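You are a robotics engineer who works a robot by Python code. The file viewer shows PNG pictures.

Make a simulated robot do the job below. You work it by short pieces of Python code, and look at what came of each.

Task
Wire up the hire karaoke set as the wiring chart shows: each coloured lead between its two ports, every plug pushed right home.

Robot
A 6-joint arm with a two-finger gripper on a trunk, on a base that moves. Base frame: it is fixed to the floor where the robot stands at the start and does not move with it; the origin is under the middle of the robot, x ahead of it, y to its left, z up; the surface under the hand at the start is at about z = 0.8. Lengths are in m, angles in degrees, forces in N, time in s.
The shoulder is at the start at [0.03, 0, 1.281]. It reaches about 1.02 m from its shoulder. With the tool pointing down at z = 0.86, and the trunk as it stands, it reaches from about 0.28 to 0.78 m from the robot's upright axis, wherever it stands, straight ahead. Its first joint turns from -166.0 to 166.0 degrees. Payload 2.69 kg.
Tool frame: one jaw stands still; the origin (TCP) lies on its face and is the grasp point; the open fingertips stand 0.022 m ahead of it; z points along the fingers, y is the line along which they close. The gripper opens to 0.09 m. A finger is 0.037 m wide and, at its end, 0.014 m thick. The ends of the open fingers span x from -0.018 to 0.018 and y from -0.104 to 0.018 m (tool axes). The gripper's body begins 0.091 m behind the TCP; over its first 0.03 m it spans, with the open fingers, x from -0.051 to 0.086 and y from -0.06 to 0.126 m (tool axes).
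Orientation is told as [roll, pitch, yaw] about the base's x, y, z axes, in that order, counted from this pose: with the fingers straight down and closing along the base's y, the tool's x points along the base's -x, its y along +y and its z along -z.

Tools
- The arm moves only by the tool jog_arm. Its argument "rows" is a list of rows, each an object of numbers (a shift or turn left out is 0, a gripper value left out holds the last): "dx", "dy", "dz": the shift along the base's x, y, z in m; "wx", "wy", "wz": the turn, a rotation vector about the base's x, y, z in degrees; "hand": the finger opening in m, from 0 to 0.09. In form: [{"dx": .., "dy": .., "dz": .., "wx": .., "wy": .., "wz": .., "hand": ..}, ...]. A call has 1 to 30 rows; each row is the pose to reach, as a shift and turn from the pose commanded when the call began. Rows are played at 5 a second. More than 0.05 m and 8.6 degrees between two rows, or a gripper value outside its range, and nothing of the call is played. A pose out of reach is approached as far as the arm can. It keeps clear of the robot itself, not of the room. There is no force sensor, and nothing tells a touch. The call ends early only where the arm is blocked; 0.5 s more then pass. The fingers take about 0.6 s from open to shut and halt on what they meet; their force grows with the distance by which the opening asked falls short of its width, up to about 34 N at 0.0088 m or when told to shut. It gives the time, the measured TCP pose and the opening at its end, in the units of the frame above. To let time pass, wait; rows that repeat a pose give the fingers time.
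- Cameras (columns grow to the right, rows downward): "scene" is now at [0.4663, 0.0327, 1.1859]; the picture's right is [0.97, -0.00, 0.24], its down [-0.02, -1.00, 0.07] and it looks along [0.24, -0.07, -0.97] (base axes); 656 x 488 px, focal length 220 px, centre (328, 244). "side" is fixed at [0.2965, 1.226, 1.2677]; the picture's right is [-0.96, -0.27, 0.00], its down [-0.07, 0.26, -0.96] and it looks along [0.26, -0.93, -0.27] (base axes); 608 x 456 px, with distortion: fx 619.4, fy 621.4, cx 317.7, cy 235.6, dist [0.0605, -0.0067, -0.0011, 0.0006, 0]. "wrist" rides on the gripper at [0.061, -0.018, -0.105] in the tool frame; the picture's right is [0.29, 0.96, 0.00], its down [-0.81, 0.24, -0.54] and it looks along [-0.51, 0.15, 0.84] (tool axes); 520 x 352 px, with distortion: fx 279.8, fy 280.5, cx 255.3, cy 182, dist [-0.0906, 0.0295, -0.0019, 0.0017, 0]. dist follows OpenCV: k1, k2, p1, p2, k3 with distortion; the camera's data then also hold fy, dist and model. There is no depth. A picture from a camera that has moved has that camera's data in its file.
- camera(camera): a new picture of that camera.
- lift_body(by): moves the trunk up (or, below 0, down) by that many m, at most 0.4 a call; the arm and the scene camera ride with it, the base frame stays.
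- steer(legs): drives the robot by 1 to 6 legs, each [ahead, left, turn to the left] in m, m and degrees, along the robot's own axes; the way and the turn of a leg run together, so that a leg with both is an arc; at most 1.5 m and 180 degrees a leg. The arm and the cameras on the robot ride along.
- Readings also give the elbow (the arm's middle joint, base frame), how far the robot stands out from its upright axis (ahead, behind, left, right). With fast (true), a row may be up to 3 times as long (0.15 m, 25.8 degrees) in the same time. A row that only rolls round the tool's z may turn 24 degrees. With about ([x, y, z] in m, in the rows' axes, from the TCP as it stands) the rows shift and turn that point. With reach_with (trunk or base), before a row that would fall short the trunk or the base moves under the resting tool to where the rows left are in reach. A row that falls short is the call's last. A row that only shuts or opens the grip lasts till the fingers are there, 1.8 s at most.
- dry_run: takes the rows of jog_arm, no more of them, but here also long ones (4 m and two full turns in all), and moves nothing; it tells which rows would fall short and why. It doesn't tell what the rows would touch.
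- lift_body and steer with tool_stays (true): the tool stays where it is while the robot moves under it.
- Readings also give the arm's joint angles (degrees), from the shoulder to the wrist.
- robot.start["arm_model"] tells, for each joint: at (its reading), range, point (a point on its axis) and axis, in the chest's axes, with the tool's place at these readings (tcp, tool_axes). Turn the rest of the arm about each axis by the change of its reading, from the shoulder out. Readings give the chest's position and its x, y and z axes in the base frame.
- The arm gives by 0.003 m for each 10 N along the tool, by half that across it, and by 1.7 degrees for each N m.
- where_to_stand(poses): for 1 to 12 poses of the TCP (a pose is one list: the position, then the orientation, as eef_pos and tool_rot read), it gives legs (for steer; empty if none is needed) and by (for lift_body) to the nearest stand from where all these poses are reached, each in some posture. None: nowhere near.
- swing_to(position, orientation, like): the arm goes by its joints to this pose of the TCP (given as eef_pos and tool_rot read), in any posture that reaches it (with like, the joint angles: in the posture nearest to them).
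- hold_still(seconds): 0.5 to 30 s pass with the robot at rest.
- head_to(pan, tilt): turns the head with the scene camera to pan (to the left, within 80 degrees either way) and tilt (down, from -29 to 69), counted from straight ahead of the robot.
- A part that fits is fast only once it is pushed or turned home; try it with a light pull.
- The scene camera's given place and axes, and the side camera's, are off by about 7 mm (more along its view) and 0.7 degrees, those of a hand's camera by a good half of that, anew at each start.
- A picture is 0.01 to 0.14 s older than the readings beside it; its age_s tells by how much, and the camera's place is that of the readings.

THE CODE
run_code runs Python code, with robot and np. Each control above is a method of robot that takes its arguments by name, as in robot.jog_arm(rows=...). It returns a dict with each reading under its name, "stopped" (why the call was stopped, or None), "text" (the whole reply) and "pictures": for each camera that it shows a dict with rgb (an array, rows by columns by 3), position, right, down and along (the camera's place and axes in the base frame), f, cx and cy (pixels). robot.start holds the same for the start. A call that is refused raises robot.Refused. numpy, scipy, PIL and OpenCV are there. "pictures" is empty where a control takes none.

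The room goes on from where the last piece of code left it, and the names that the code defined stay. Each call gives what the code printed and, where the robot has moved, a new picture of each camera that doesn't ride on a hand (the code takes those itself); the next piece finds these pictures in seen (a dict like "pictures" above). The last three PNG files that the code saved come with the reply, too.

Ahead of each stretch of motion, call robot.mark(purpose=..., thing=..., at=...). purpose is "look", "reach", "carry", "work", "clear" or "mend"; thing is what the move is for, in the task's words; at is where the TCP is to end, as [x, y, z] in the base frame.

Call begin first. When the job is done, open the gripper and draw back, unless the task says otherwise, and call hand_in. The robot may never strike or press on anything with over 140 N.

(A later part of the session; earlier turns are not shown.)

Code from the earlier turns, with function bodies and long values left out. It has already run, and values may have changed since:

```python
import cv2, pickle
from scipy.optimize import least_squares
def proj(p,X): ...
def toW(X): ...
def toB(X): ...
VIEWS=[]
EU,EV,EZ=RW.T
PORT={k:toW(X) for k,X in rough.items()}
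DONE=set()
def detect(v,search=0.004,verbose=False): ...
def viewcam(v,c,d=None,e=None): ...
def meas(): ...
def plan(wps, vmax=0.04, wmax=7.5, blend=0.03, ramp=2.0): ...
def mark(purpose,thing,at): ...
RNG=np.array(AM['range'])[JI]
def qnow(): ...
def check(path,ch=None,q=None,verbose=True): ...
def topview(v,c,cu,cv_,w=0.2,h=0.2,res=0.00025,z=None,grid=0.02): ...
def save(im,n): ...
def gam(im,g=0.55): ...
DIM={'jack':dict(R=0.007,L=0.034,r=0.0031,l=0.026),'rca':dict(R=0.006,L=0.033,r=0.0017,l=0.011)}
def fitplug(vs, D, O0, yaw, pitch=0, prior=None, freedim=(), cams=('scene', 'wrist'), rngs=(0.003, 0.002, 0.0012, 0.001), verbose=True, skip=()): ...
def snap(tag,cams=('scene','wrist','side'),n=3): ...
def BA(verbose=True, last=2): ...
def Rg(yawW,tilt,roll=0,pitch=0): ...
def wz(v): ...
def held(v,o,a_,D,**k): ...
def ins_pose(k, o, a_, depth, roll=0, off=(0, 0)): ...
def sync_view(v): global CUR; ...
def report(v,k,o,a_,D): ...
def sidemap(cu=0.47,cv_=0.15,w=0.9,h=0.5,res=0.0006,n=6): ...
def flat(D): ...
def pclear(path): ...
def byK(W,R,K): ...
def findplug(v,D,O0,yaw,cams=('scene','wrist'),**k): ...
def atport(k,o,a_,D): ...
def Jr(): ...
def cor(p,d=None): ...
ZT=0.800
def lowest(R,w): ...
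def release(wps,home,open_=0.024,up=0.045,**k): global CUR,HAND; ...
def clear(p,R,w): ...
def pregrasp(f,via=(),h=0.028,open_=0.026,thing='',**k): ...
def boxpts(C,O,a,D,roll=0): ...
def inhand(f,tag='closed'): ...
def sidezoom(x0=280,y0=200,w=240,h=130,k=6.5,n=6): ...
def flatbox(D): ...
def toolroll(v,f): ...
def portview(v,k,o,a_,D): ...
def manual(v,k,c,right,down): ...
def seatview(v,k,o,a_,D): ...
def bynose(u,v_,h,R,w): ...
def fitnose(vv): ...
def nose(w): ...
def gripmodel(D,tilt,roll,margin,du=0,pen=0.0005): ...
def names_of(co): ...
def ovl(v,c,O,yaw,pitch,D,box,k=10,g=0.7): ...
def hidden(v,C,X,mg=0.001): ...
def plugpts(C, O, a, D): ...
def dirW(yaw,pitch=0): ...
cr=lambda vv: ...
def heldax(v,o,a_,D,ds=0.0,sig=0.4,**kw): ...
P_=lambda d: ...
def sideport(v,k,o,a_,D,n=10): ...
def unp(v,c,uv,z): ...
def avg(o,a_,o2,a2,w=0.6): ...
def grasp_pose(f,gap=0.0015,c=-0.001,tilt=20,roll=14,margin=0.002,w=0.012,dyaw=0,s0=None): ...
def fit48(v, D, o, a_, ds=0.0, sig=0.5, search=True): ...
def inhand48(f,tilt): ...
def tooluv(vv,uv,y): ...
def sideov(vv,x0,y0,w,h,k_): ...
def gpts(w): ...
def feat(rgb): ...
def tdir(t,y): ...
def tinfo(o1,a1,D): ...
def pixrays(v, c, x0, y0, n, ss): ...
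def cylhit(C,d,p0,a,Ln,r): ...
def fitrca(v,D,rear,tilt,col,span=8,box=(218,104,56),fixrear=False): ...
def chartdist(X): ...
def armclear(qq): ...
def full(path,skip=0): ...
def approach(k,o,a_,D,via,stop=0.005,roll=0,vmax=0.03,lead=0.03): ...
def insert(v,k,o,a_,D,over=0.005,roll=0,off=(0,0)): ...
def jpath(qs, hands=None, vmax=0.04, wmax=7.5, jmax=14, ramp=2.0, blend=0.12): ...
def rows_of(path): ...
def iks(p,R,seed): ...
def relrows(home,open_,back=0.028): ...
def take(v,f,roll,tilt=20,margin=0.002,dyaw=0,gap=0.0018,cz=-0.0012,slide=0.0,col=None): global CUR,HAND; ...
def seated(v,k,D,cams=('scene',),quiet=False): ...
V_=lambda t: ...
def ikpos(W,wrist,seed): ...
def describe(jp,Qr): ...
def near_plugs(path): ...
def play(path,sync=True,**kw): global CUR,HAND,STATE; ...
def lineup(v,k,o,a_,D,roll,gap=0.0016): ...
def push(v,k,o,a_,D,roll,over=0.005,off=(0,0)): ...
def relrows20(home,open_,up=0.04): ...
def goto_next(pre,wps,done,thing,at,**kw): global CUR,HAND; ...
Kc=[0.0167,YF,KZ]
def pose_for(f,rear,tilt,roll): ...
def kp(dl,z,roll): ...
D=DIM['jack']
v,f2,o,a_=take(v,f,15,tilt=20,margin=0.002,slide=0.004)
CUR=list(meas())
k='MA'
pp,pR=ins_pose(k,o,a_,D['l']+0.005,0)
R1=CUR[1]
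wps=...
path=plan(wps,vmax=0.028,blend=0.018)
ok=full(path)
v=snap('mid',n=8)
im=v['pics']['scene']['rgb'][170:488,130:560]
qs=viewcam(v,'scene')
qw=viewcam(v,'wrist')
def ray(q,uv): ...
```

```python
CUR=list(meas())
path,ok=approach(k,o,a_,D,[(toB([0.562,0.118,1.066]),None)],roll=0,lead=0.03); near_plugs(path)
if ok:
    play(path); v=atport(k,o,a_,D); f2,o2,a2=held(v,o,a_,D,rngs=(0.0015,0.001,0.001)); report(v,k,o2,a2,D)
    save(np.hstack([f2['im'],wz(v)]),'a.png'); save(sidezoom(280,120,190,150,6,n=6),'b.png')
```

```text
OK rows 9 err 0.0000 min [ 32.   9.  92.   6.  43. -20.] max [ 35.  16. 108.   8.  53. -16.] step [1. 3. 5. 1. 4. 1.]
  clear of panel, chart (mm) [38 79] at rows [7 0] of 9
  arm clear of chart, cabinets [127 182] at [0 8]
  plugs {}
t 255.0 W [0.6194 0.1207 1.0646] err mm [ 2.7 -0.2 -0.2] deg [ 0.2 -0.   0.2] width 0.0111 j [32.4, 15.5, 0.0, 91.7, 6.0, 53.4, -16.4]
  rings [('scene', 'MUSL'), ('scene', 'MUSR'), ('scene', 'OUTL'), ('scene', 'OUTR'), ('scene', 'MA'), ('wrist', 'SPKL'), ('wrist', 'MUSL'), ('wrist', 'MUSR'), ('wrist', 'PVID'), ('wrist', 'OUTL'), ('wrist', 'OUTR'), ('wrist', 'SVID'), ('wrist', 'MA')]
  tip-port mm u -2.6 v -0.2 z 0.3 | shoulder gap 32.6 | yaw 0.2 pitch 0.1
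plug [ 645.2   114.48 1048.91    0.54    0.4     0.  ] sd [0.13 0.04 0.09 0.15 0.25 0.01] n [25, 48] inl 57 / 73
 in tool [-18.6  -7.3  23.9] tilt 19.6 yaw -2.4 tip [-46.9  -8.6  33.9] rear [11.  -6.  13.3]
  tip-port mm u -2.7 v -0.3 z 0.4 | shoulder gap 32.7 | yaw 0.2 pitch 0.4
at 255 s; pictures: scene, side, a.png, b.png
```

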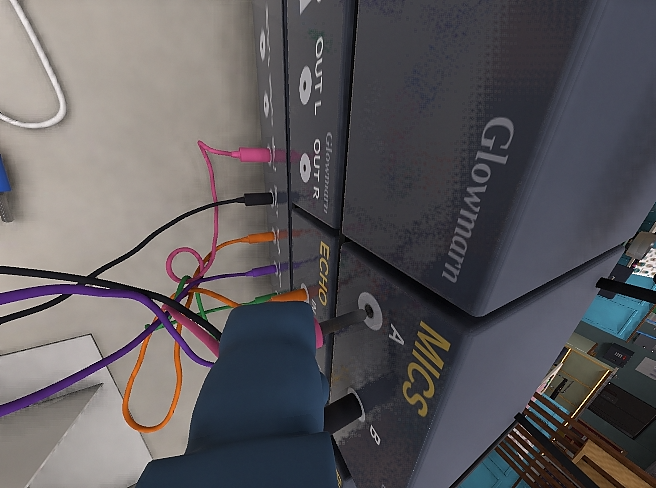

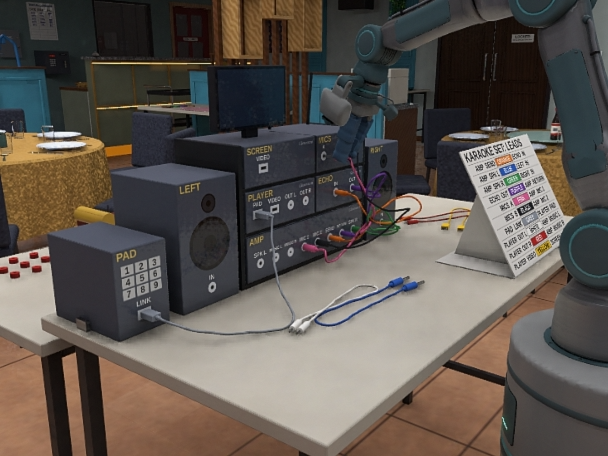

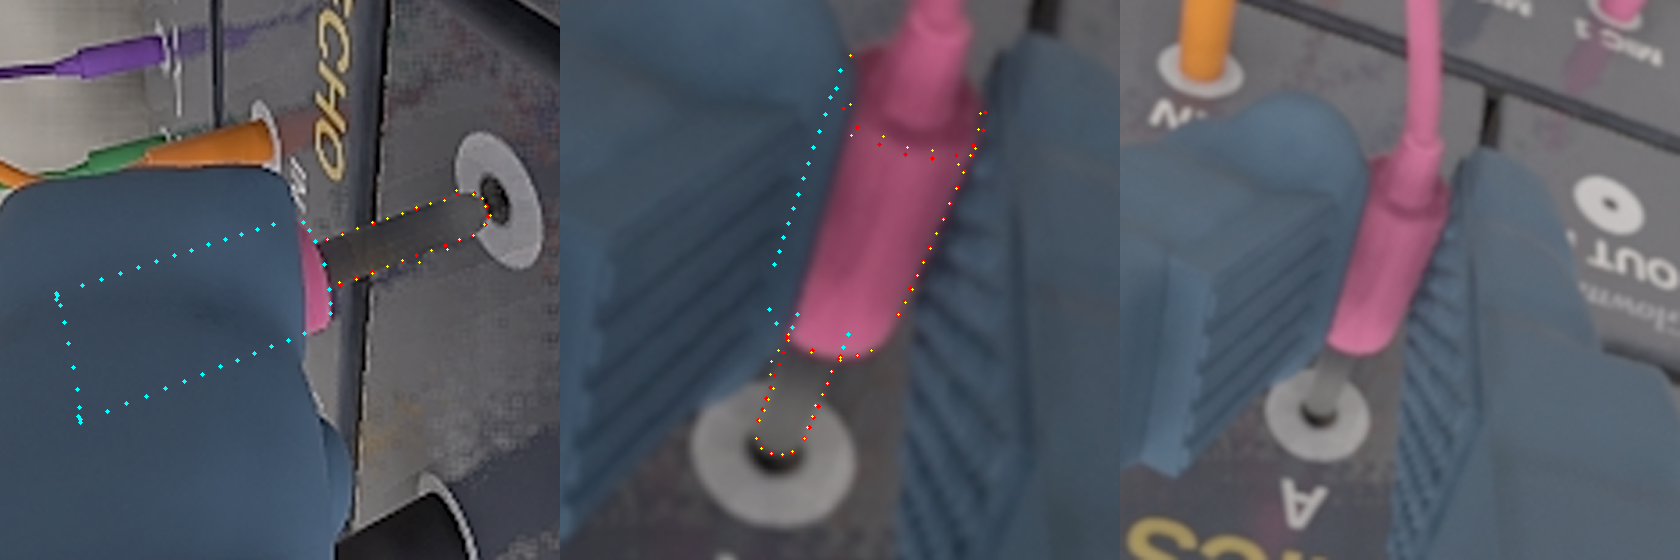

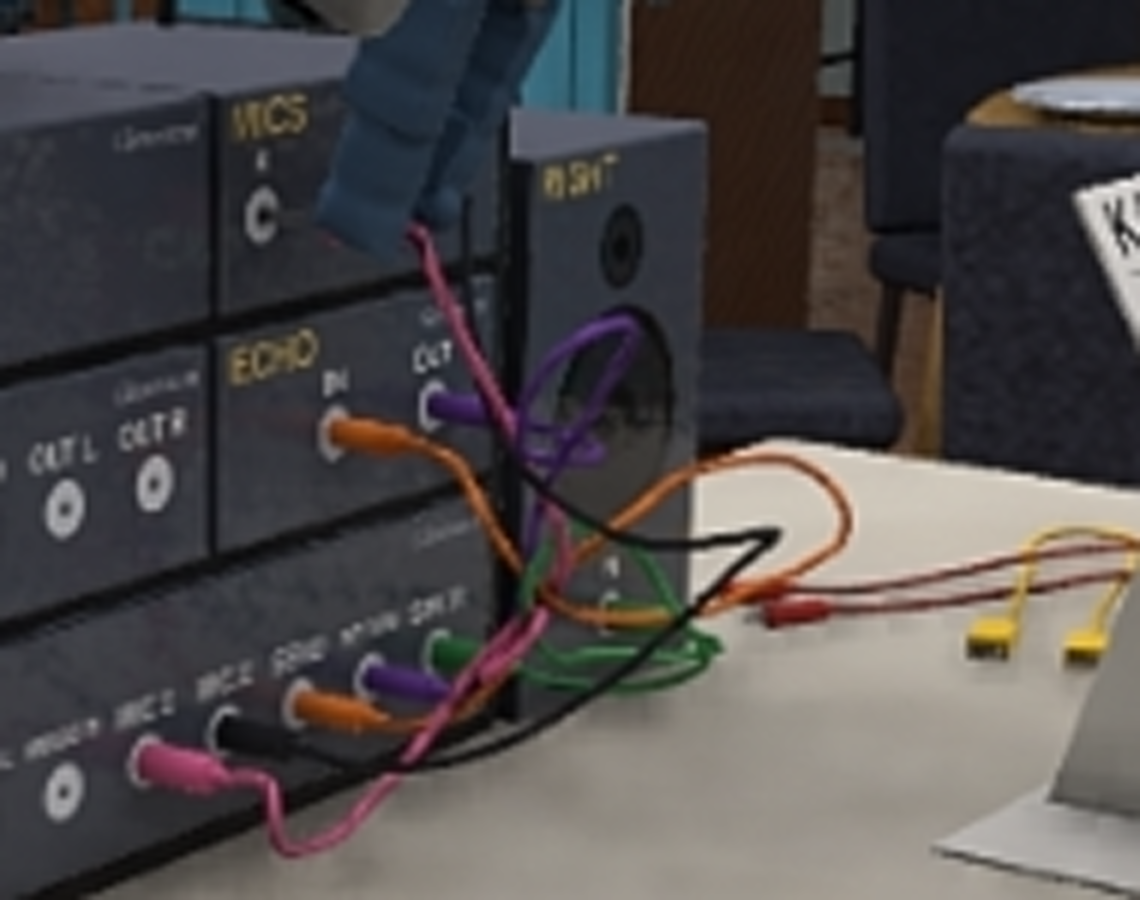

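```python
o,a_=avg(o,a_,o2,a2)
mark("work","second pink plug into MICS A",ins_pose(k,o,a_,0)[0])
v,d,HOME=insert(v,k,o,a_,D,roll=0)
save(seatview(v,k,o,a_,D),'a.png') if seatview(v,k,o,a_,D) is not None else None
```

```text
t 257.3 W [0.6508 0.1213 1.0648] err mm [-6.   0.1 -0.1] deg [0.2 0.3 0.1] width 0.0111 j [31.5, 20.7, 0.0, 84.3, 5.2, 56.1, -14.9]
  tip-port mm u 30.0 v 0.3 z -0.3 | shoulder gap -0.0 | yaw -0.1 pitch -0.3
at 258 s; pictures: scene, side, a.png
```

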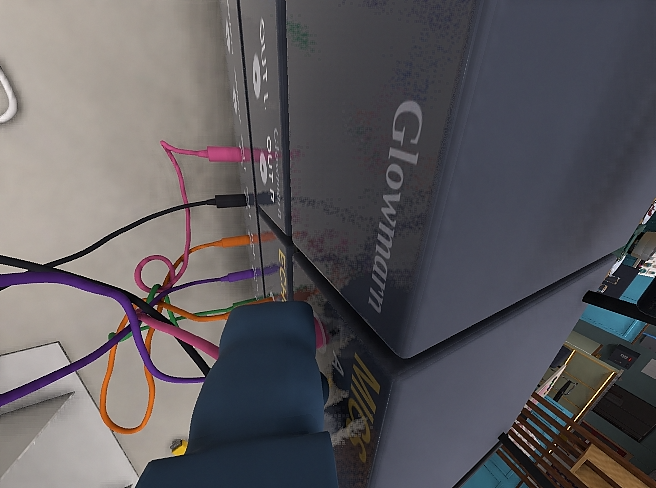

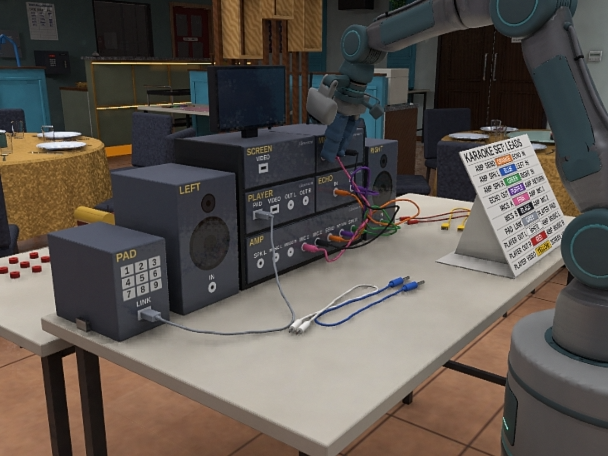

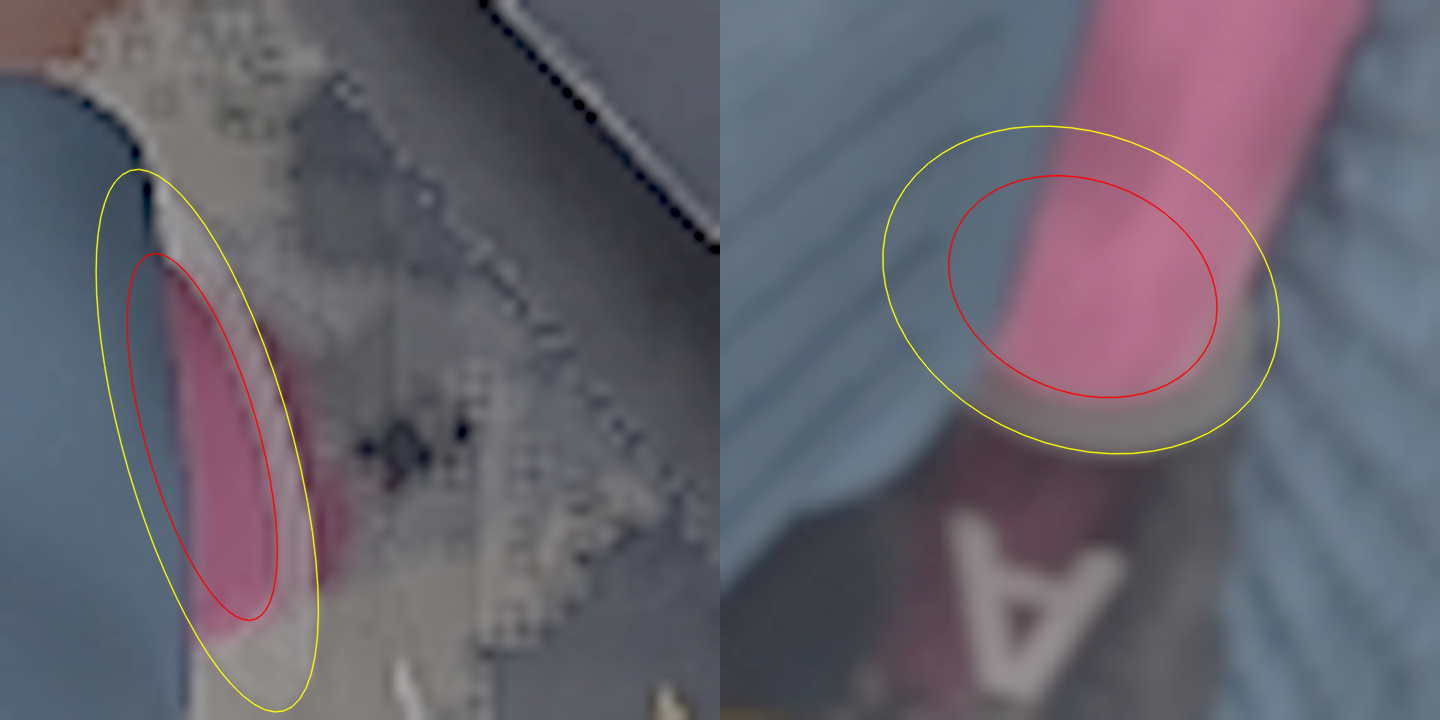

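```python
DONE.add('MA')
im,vv=sidemap(0.50,0.33,0.62,0.36,0.0005,n=10); save(im,'a.png')
save(sidezoom(250,255,190,100,8,n=10),'b.png')
print([ (i,x.get('tag')) for i,x in enumerate(VIEWS)][-14:])
vm=[x for x in VIEWS if x.get('tag')=='mid'][-1]
save(topview(vm,'scene',0.52,0.28,0.44,0.30,0.0004),'c.png')
print({k_:PORT[k_].round(4) for k_ in PORT})
```

```text
[(75, 'pre'), (76, 'pre'), (77, 'closed'), (78, 'lift'), (79, 'atMB'), (80, 'inMB'), (81, 'now'), (82, 'now'), (83, 'pre'), (84, 'closed'), (85, 'mid'), (86, 'mid'), (87, 'atMA'), (88, 'inMA')]
{'SPKL': array([0.6761, 0.3375, 0.8477]), 'MUSL': array([0.6764, 0.2875, 0.8477]), 'MUSR': array([0.6768, 0.2374, 0.8477]), 'MIC1': array([0.6771, 0.1874, 0.8477]), 'MIC2': array([0.6775, 0.1375, 0.8477]), 'SEND': array([0.6779, 0.0875, 0.8477]), 'RET': array([0.6782, 0.0375, 0.8477]), 'SPKR': array([ 0.6786, -0.0124,  0.8477]), 'PPAD': array([0.6761, 0.3424, 0.9557]), 'PVID': array([0.6765, 0.2895, 0.9557]), 'OUTL': array([0.6769, 0.2355, 0.9557]), 'OUTR': array([0.6773, 0.1825, 0.9557]), 'EIN': array([0.6781, 0.065 , 0.9557]), 'EOUT': array([ 0.6786, -0.005 ,  0.9557]), 'SVID': array([0.6764, 0.3225, 1.0487]), 'MA': array([0.6778, 0.1151, 1.0487]), 'LIN': array([0.6751, 0.4774, 0.8357]), 'RIN': array([ 0.6795, -0.1526,  0.8356]), 'LINK': array([0.6741, 0.6377, 0.8356]), 'MB': array([0.6784, 0.0331, 1.0487])}
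at 258 s; pictures: a.png, b.png, c.png
```

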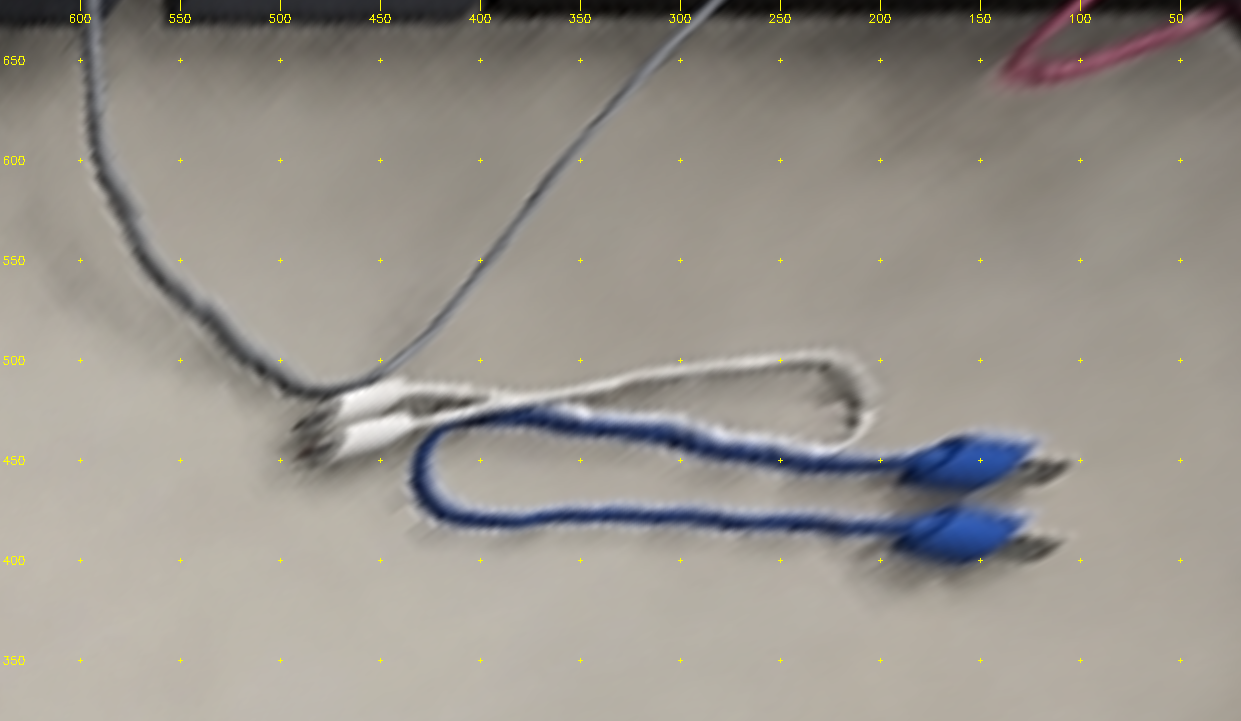

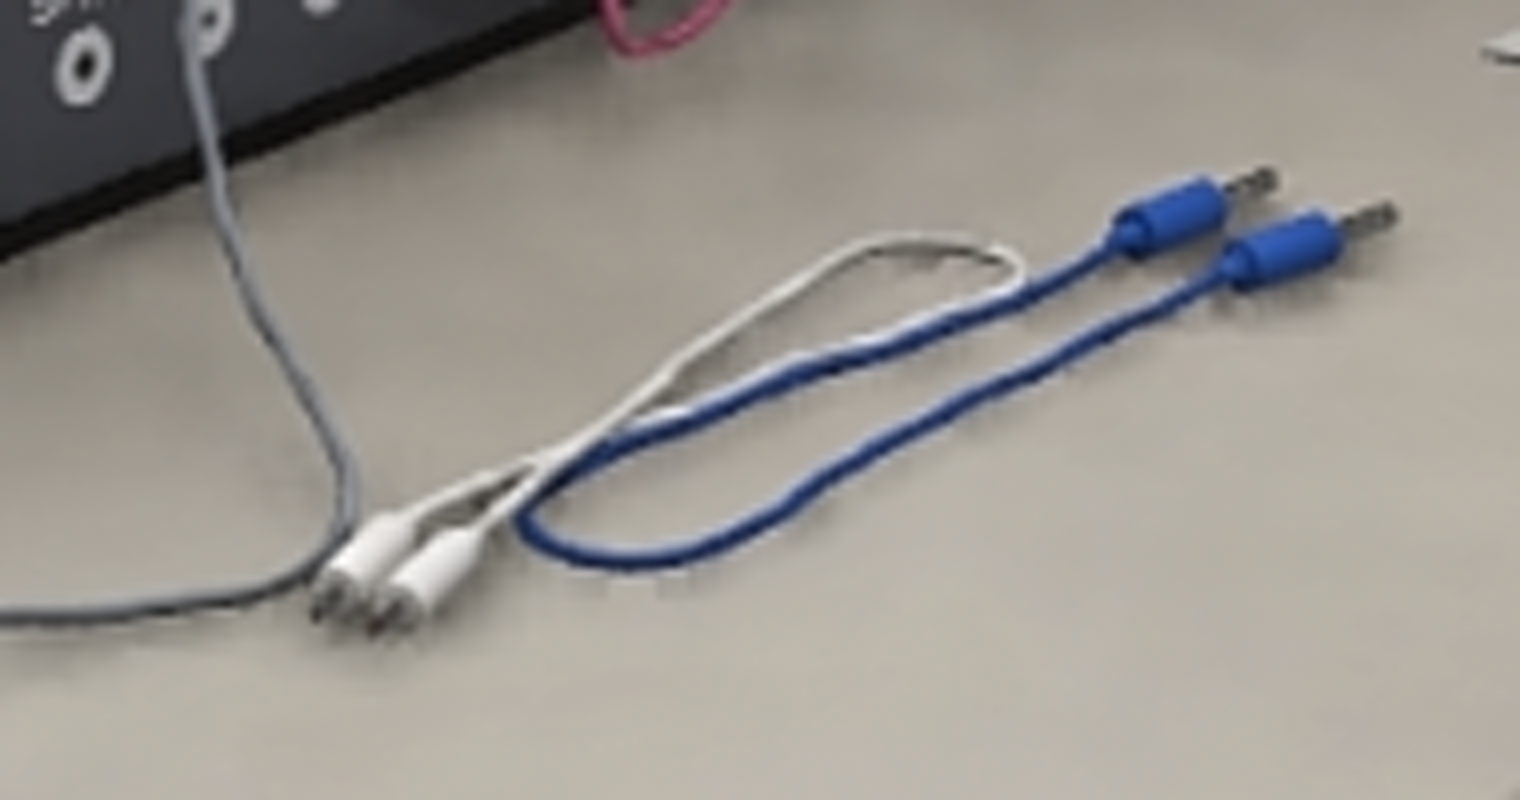

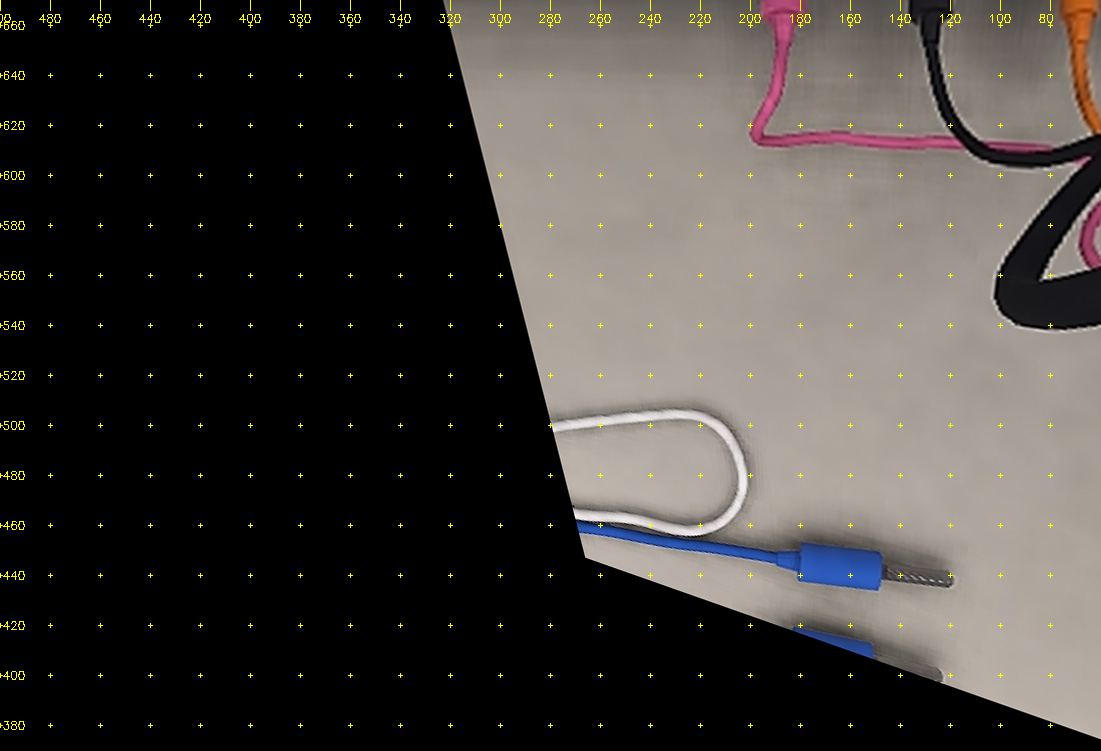

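```python
print(RNG)
Rs=Rg(18,20,2)
pS=byK([0.470,0.434,ZT+0.032],Rs,Kc)
wps=[(toB([0.555,0.20,1.075]),Rg(5,20,0),0.044),(toB([0.465,0.375,0.95]),Rs),(pS+EZ*0.025-EU*0.004-EV*0.006,Rs),(pS,Rs)]
v=goto_next(relrows20(HOME,0.022),wps,"pink plug in MICS A","white plugs, to part them",byK([0.470,0.434,ZT+0.004],Rs,Kc))
save(topview(v,'scene',0.47,0.45,0.16,0.12,0.00015,z=ZT+0.006,grid=0.01),'a.png'); save(topview(v,'wrist',0.47,0.45,0.16,0.12,0.00015,z=ZT+0.006,grid=0.01),'b.png'); save(v['pics']['wrist']['rgb'],'c.png')
```

```text
[[-164.  164.]
 [ -84.  118.]
 [   2.  147.]
 [-164.  164.]
 [-115.  115.]
 [-172.  172.]]
OK rows 19 err 0.0000 min [ -5.   4.  84.  -4.  18. -15.] max [ 32.  21. 125.   5.  60.  13.] step [4. 4. 6. 2. 4. 5.]
  clear of panel, chart (mm) [  9 127] at rows [0 3] of 16
  arm clear of chart, cabinets [210 163] at [7 1]
  plugs {'MA': 32}
t 258.7 W [0.6488 0.1224 1.0644] err mm [-0.9 -0.7 -0.5] deg [ 0.3 -0.1 -0.1] width 0.0224 j [31.5, 19.7, 0.0, 85.7, 5.4, 55.1, -14.9]
t 262.5 W [0.4785 0.4363 0.8572] err mm [ 0.2  1.4 -1.1] deg [-0.1 -0.1 -0.2] width 0.0441 j [-5.4, 17.7, 0.0, 125.1, -4.6, 17.0, 13.8]
at 262 s; pictures: scene, side, a.png, b.png, c.png
```

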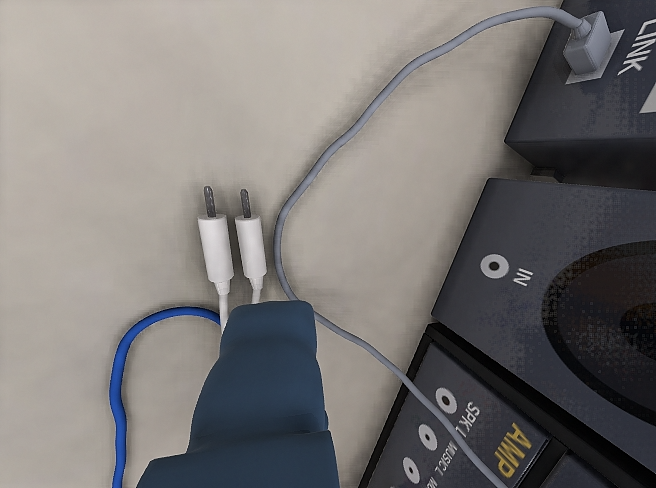

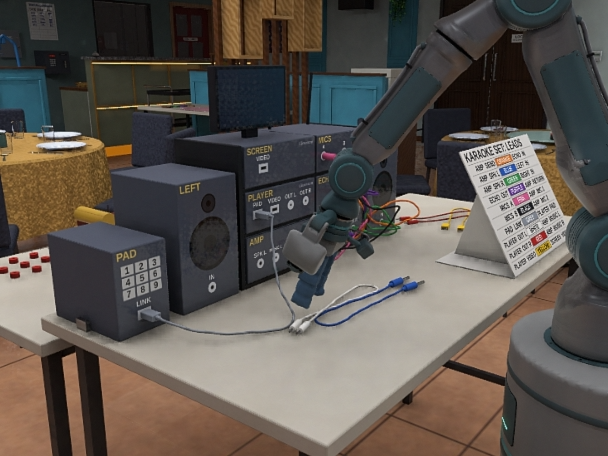

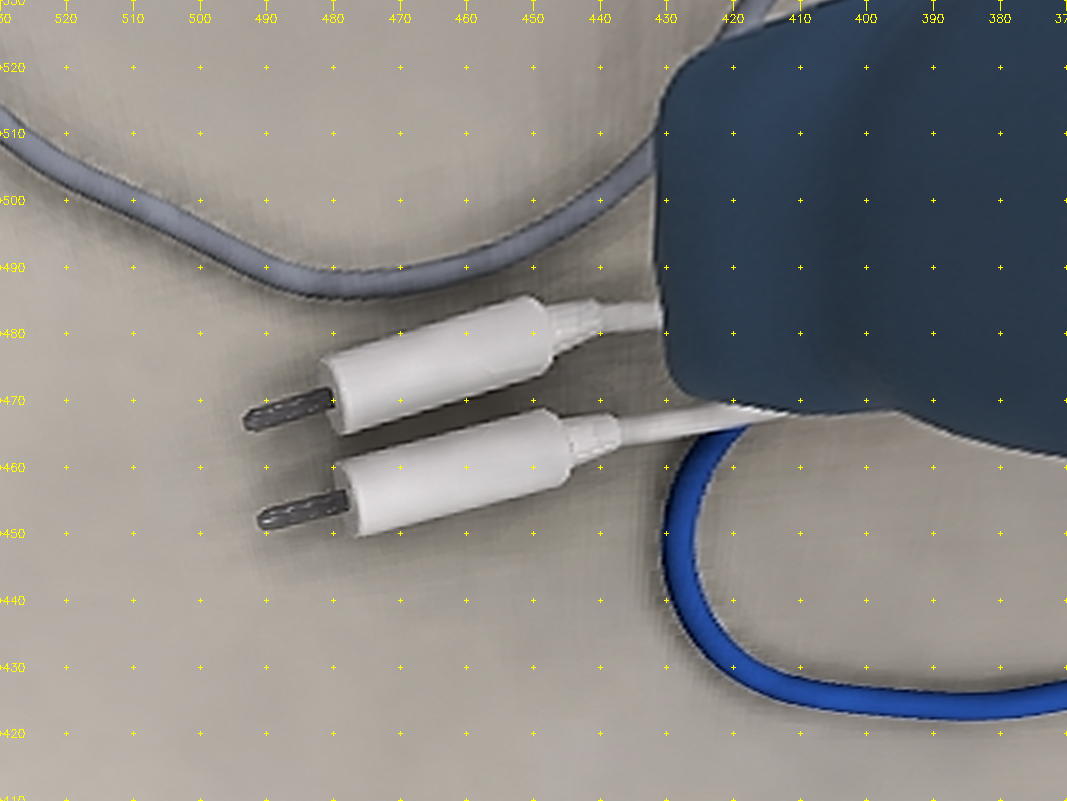

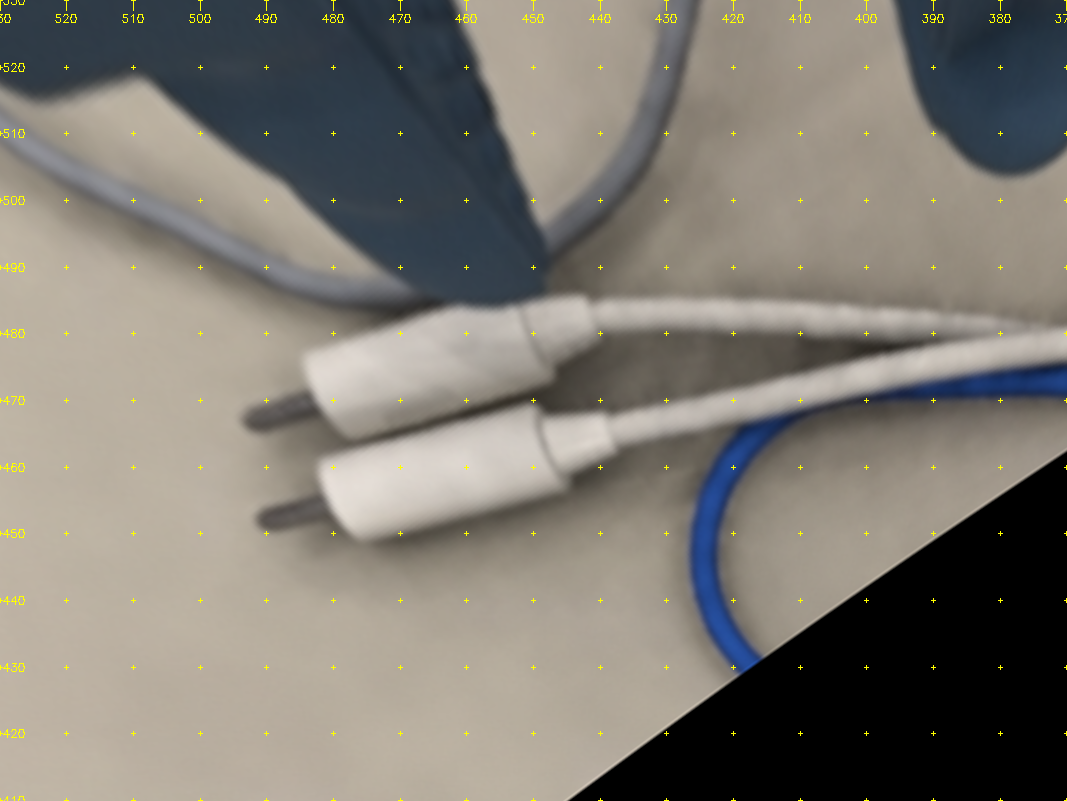

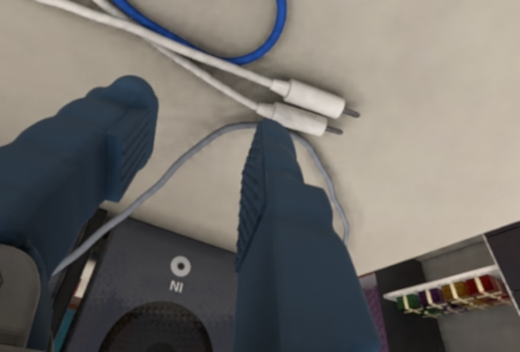

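```python
sync_view(v)
print(np.array(lowest(Rs,0.044))*1e3)
K=lambda u_,v_,h:(byK([u_,v_,ZT+h],Rs,Kc),Rs,0.044)
mark("work","white plugs, to part them",K(0.468,0.450,0.004)[0])
path=[K(0.471,0.443,0.024),K(0.471,0.448,0.015),K(0.4708,0.4485,0.0105),K(0.4702,0.4485,0.0088),K(0.466,0.4483,0.0072),K(0.458,0.448,0.0046),K(0.447,0.4475,0.0035),K(0.436,0.447,0.0035),K(0.428,0.4465,0.0035),K(0.429,0.4465,0.006),
      K(0.440,0.448,0.017),K(0.465,0.450,0.020),K(0.484,0.451,0.019),K(0.4885,0.451,0.013),K(0.4885,0.451,0.0085),K(0.4875,0.451,0.007),K(0.482,0.4508,0.0052),K(0.474,0.4505,0.004),K(0.468,0.450,0.004),K(0.469,0.450,0.007),K(0.470,0.446,0.02),K(0.468,0.44,0.032),K(0.468,0.44,0.032)]
ok,Q=check(path); print(abs(Q[:,4]).min())
if ok:
    play(path); v=snap('parted'); detect(v,0.003); BA(False)
    save(topview(v,'scene',0.46,0.45,0.18,0.14,0.00016,z=ZT+0.006,grid=0.01),'a.png'); save(topview(v,'wrist',0.46,0.45,0.18,0.14,0.00016,z=ZT+0.006,grid=0.01),'b.png')
```

```text
[-26.341  -24.7871]
OK rows 23 err 0.0000 min [ -9.  18. 121. -13.  11.  14.] max [ -5.  23. 131.  -5.  17.  26.] step [1. 2. 4. 3. 2. 4.]
11.262199482288304
t 268.1 W [0.4756 0.4388 0.8558] err mm [-0.7 -2.1 -2.5] deg [-0.  -0.   0.3] width 0.0441 j [-5.9, 17.7, 0.0, 125.2, -4.6, 16.9, 13.8]
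at 268 s; pictures: scene, side, a.png, b.png
```

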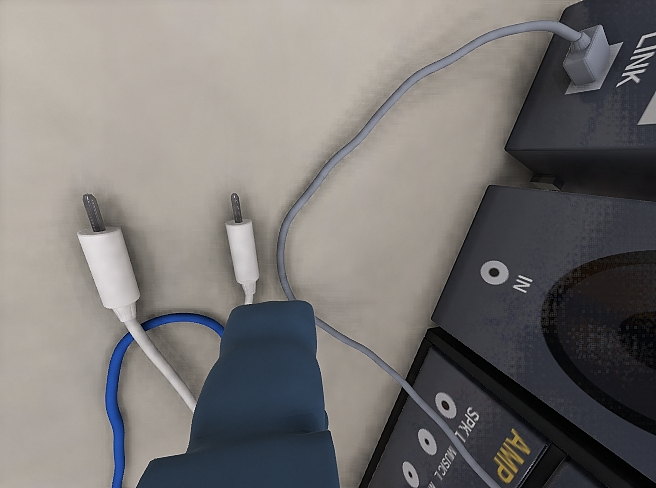

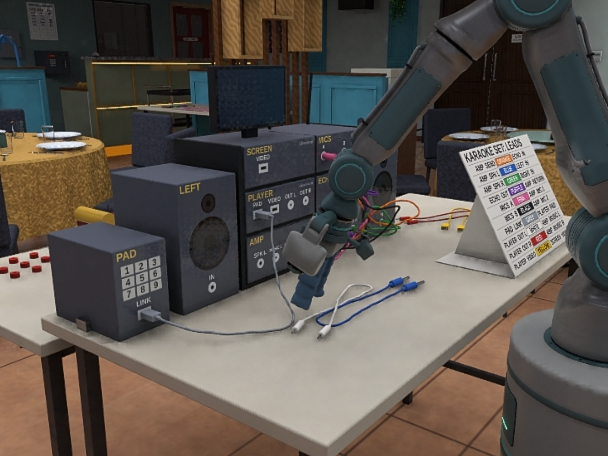

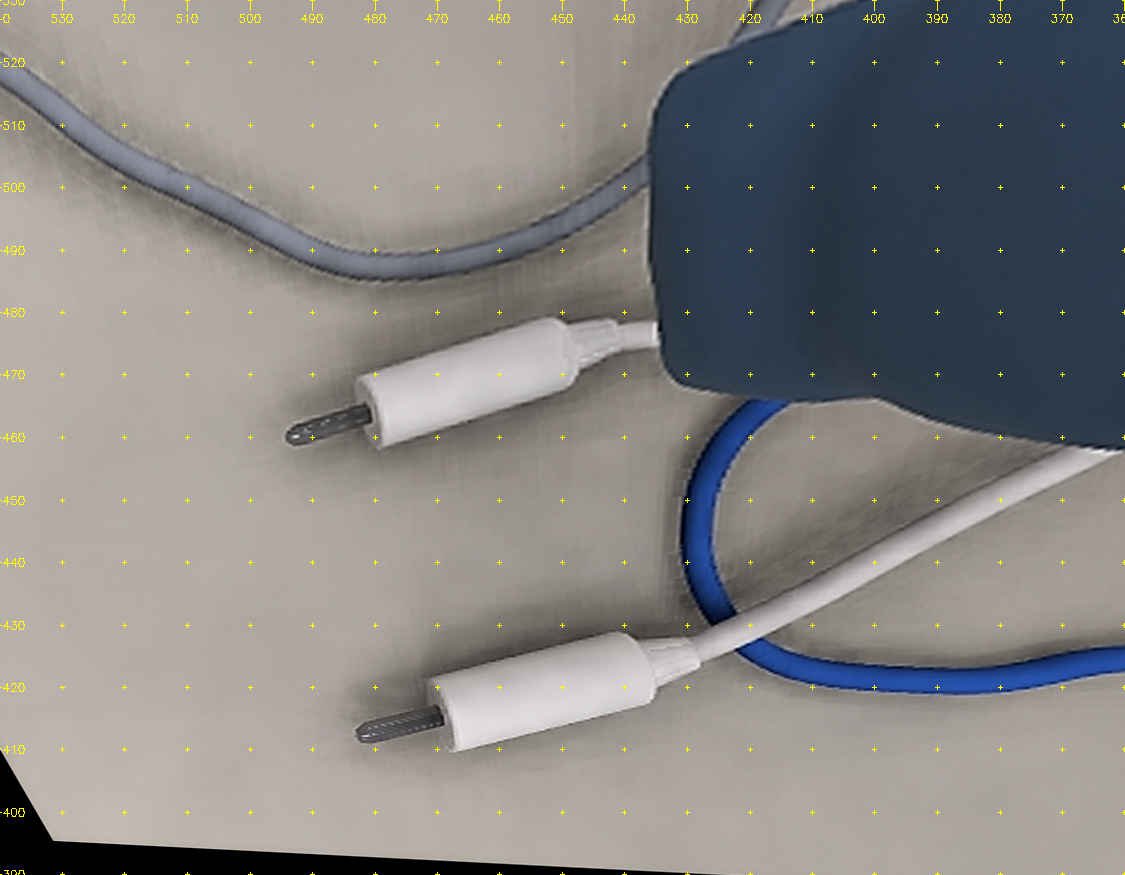

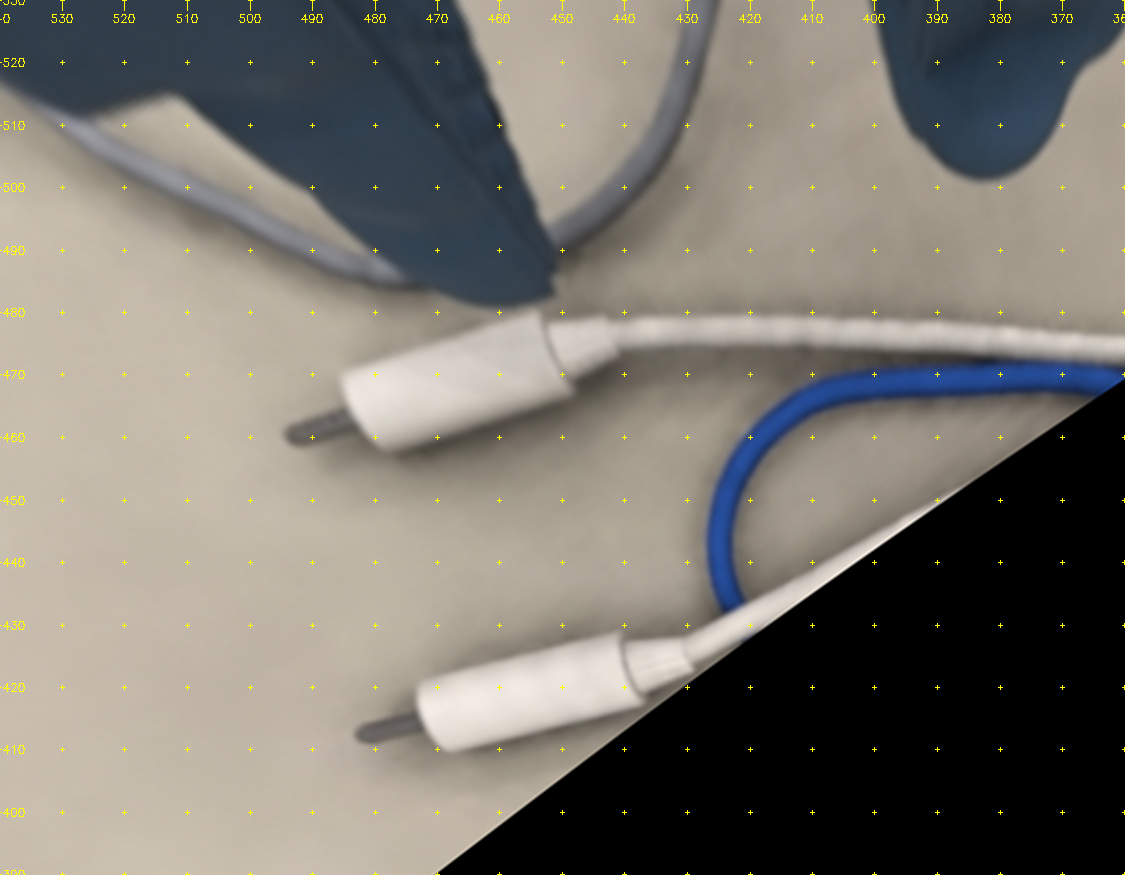

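```python
D=DIM['rca']
f=findplug(v,D,[0.4155,0.469],103,lat=0.003,ax=0.003,dyaw=5); fU=findplug(v,D,[0.4635,0.480],107,lat=0.003,ax=0.003,dyaw=5); save(np.vstack([f['im'],fU['im']]),'a.png')
g=fitplug(v,D,f['O'],f['yaw'],prior=flat(D),freedim=('R','L','l'),rngs=(0.001,0.001)); print(g['D'])
KW=dict(tilt=56,roll=7.5,margin=0.0012,dyaw=-4)
gp,gR=grasp_pose(f,w=0.026,**KW); pg=gp+EZ*0.024
q0=qnow()
for seed in ([-20,30,110,-70,-60,0],[-20,30,110,70,-60,-120],[0,30,110,-70,-60,0]):
    try: print(iks(pg,gR,seed).round())
    except AssertionError as e: print('no',e)
for k_ in('MUSL','OUTL'):
    oo=np.array([-0.007,-0.0066,0.037]); aa=tdir(56,-3); pp,pR=ins_pose(k_,oo,aa,0.02,0); print(k_,iks(pp,pR,[10,30,110,0,-20,0]).round(), iks(pp,pR,[10,30,110,40,-20,-40]).round())
print(q0)
```

```text
plug [415.44 469.67 805.77 103.95  -0.33   0.  ] sd [0.02 0.04 0.05 0.08 0.21 0.01] n [46, 46] inl 75 / 92
plug [463.91 481.07 805.85 107.55  -0.35   0.  ] sd [0.04 0.05 0.08 0.14 0.31 0.01] n [46, 43] inl 87 / 89
plug [415.49 469.56 805.69 104.03   0.03   0.     5.92  32.    13.75] sd [0.02 0.05 0.05 0.07 0.19 0.01 0.02 3.   0.08] n [46, 46] inl 90 / 92
{'R': np.float64(0.005923057199635334), 'L': np.float64(0.031998523377261896), 'r': 0.0017, 'l': np.float64(0.01374689856226318)}
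[  17.   32.  123. -114.  -64.   37.]
[  17.   32.  123. -114.  -64.   37.]
[  17.   32.  123. -114.  -64.   37.]
MUSL [ 12.  27. 130.   9. -33.  -4.] [ 12.  27. 130.   9. -33.  -4.]
OUTL [ 19.  13. 127.  -3. -17.   3.] [ 19.  13. 127.  -3. -17.   3.]
[ -5.9  17.7 125.2  -4.6  16.9  13.8]
at 268 s; pictures: a.png
```

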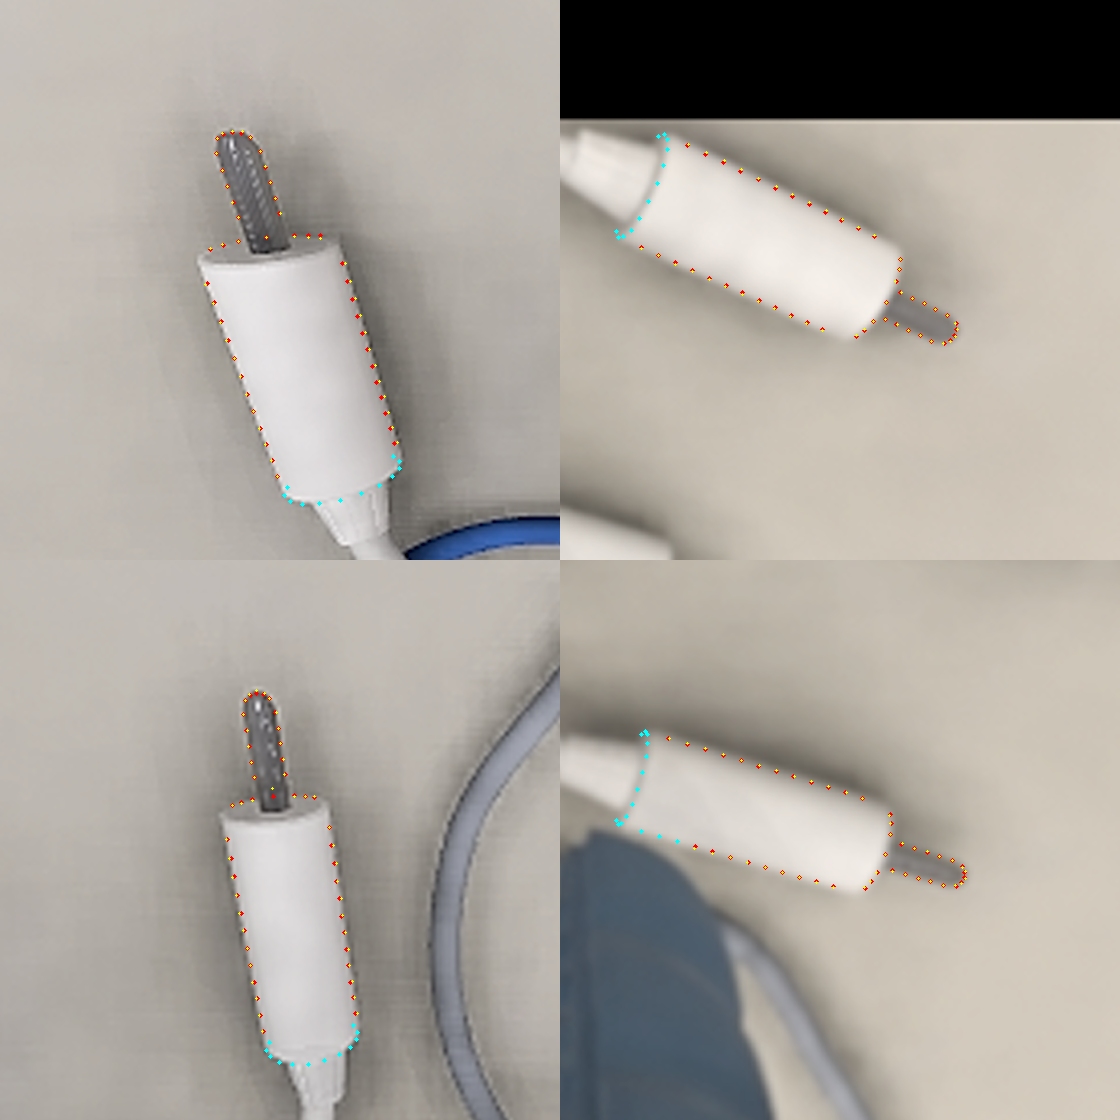

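```python
sync_view(v); CUR=list(meas())
qt=iks(pg,gR,[17,32,123,-114,-64,37]); qh=iks(pg+EZ*0.018,gR,qt)
qa=ikpos([0.462,0.437,0.866],[-10,7,16],q0); qb=ikpos([0.450,0.437,0.870],[-16,-12,18],q0); qc=ikpos([0.432,0.44,0.868],[-70,-36,30],qt)
jp,Qr=jpath([q0,qa,qb,qc,qh,qt],hands=[0.044,0.04,0.036,0.03,0.026,0.026],jmax=14)
describe(jp,Qr); print(min(toW(gpts(h)@R.T+p)[:,2].min() for p,R,h in jp)); pclear(jp); near_plugs(jp); print(np.array([armclear(x_) for x_ in Qr]).min(0))
print(robot.dry_run(rows=rows_of(jp))['text'][:600])
```

```text
[0.471 0.438 0.86 ] z [ 0.34  0.15 -0.93] [ -6.  17. 127.  -6.  14.  14.]
[0.465 0.436 0.863] z [ 0.41  0.19 -0.89] [ -6.  15. 131.  -9.   7.  16.]
[0.458 0.436 0.867] z [ 0.49  0.27 -0.83] [ -5.  13. 137. -14.  -4.  17.]
[0.457 0.435 0.871] z [ 0.54  0.34 -0.77] [ -3.  13. 140. -21. -13.  19.]
[0.462 0.436 0.873] z [ 0.55  0.41 -0.73] [ -1.  13. 141. -32. -19.  22.]
[0.461 0.437 0.874] z [ 0.52  0.48 -0.71] [  2.  14. 141. -43. -24.  24.]
[0.454 0.439 0.872] z [ 0.47  0.55 -0.69] [  5.  15. 141. -54. -29.  27.]
[0.443 0.442 0.871] z [ 0.4   0.62 -0.67] [  8.  16. 141. -65. -34.  29.]
[0.439 0.449 0.872] z [ 0.32  0.69 -0.65] [ 10.  18. 139. -74. -39.  31.]
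[0.439 0.457 0.875] z [ 0.24  0.75 -0.62] [ 11.  20. 136. -83. -44.  33.]
[0.438 0.462 0.877] z [ 0.14  0.79 -0.6 ] [ 13.  22. 133. -91. -49.  34.]
[0.434 0.461 0.877] z [ 0.03  0.82 -0.58] [ 14.  25. 129. -99. -55.  36.]
[0.427 0.454 0.874] z [-0.09  0.82 -0.56] [  15.   27.  126. -107.  -60.   38.]
[0.42  0.445 0.861] z [-0.18  0.81 -0.56] [  17.   30.  123. -113.  -63.   38.]
[0.418 0.441 0.853] z [-0.22  0.8  -0.55] [  17.   32.  123. -114.  -64.   37.]
0.8247344928190375
  clear of panel, chart (mm) [153 217] at rows [14 14] of 15
  plugs {}
[220 154]
every row is in reach
at 268 s; pictures: scene, side
```

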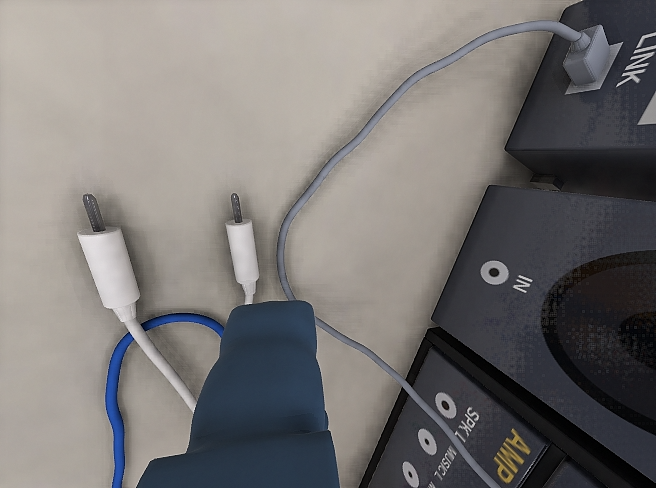

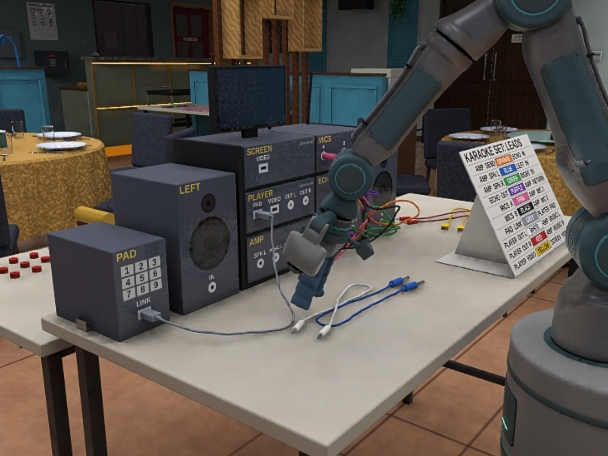

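```python
mark("reach","first white plug",gp)
play(jp+[jp[-1]]); v=snap('pre'); detect(v,0.003); BA(False)
f=findplug(v,D,f['O'],f['yaw'],lat=0.003,ax=0.003,dyaw=4); save(np.hstack([f['im'],wz(v)]),'a.png'); save(v['pics']['wrist']['rgb'],'b.png')
```

```text
t 272.0 W [0.4191 0.4418 0.8544] err mm [1.  0.9 1.2] deg [ 0.1  0.1 -0.2] width 0.0258 j [16.8, 31.4, 0.0, 123.1, -114.2, -64.2, 37.0]
plug [415.35 469.79 805.99 104.06   0.6    0.  ] sd [0.05 0.1  0.08 0.17 0.17 0.01] n [33, 44] inl 62 / 77
at 272 s; pictures: scene, side, a.png, b.png
```

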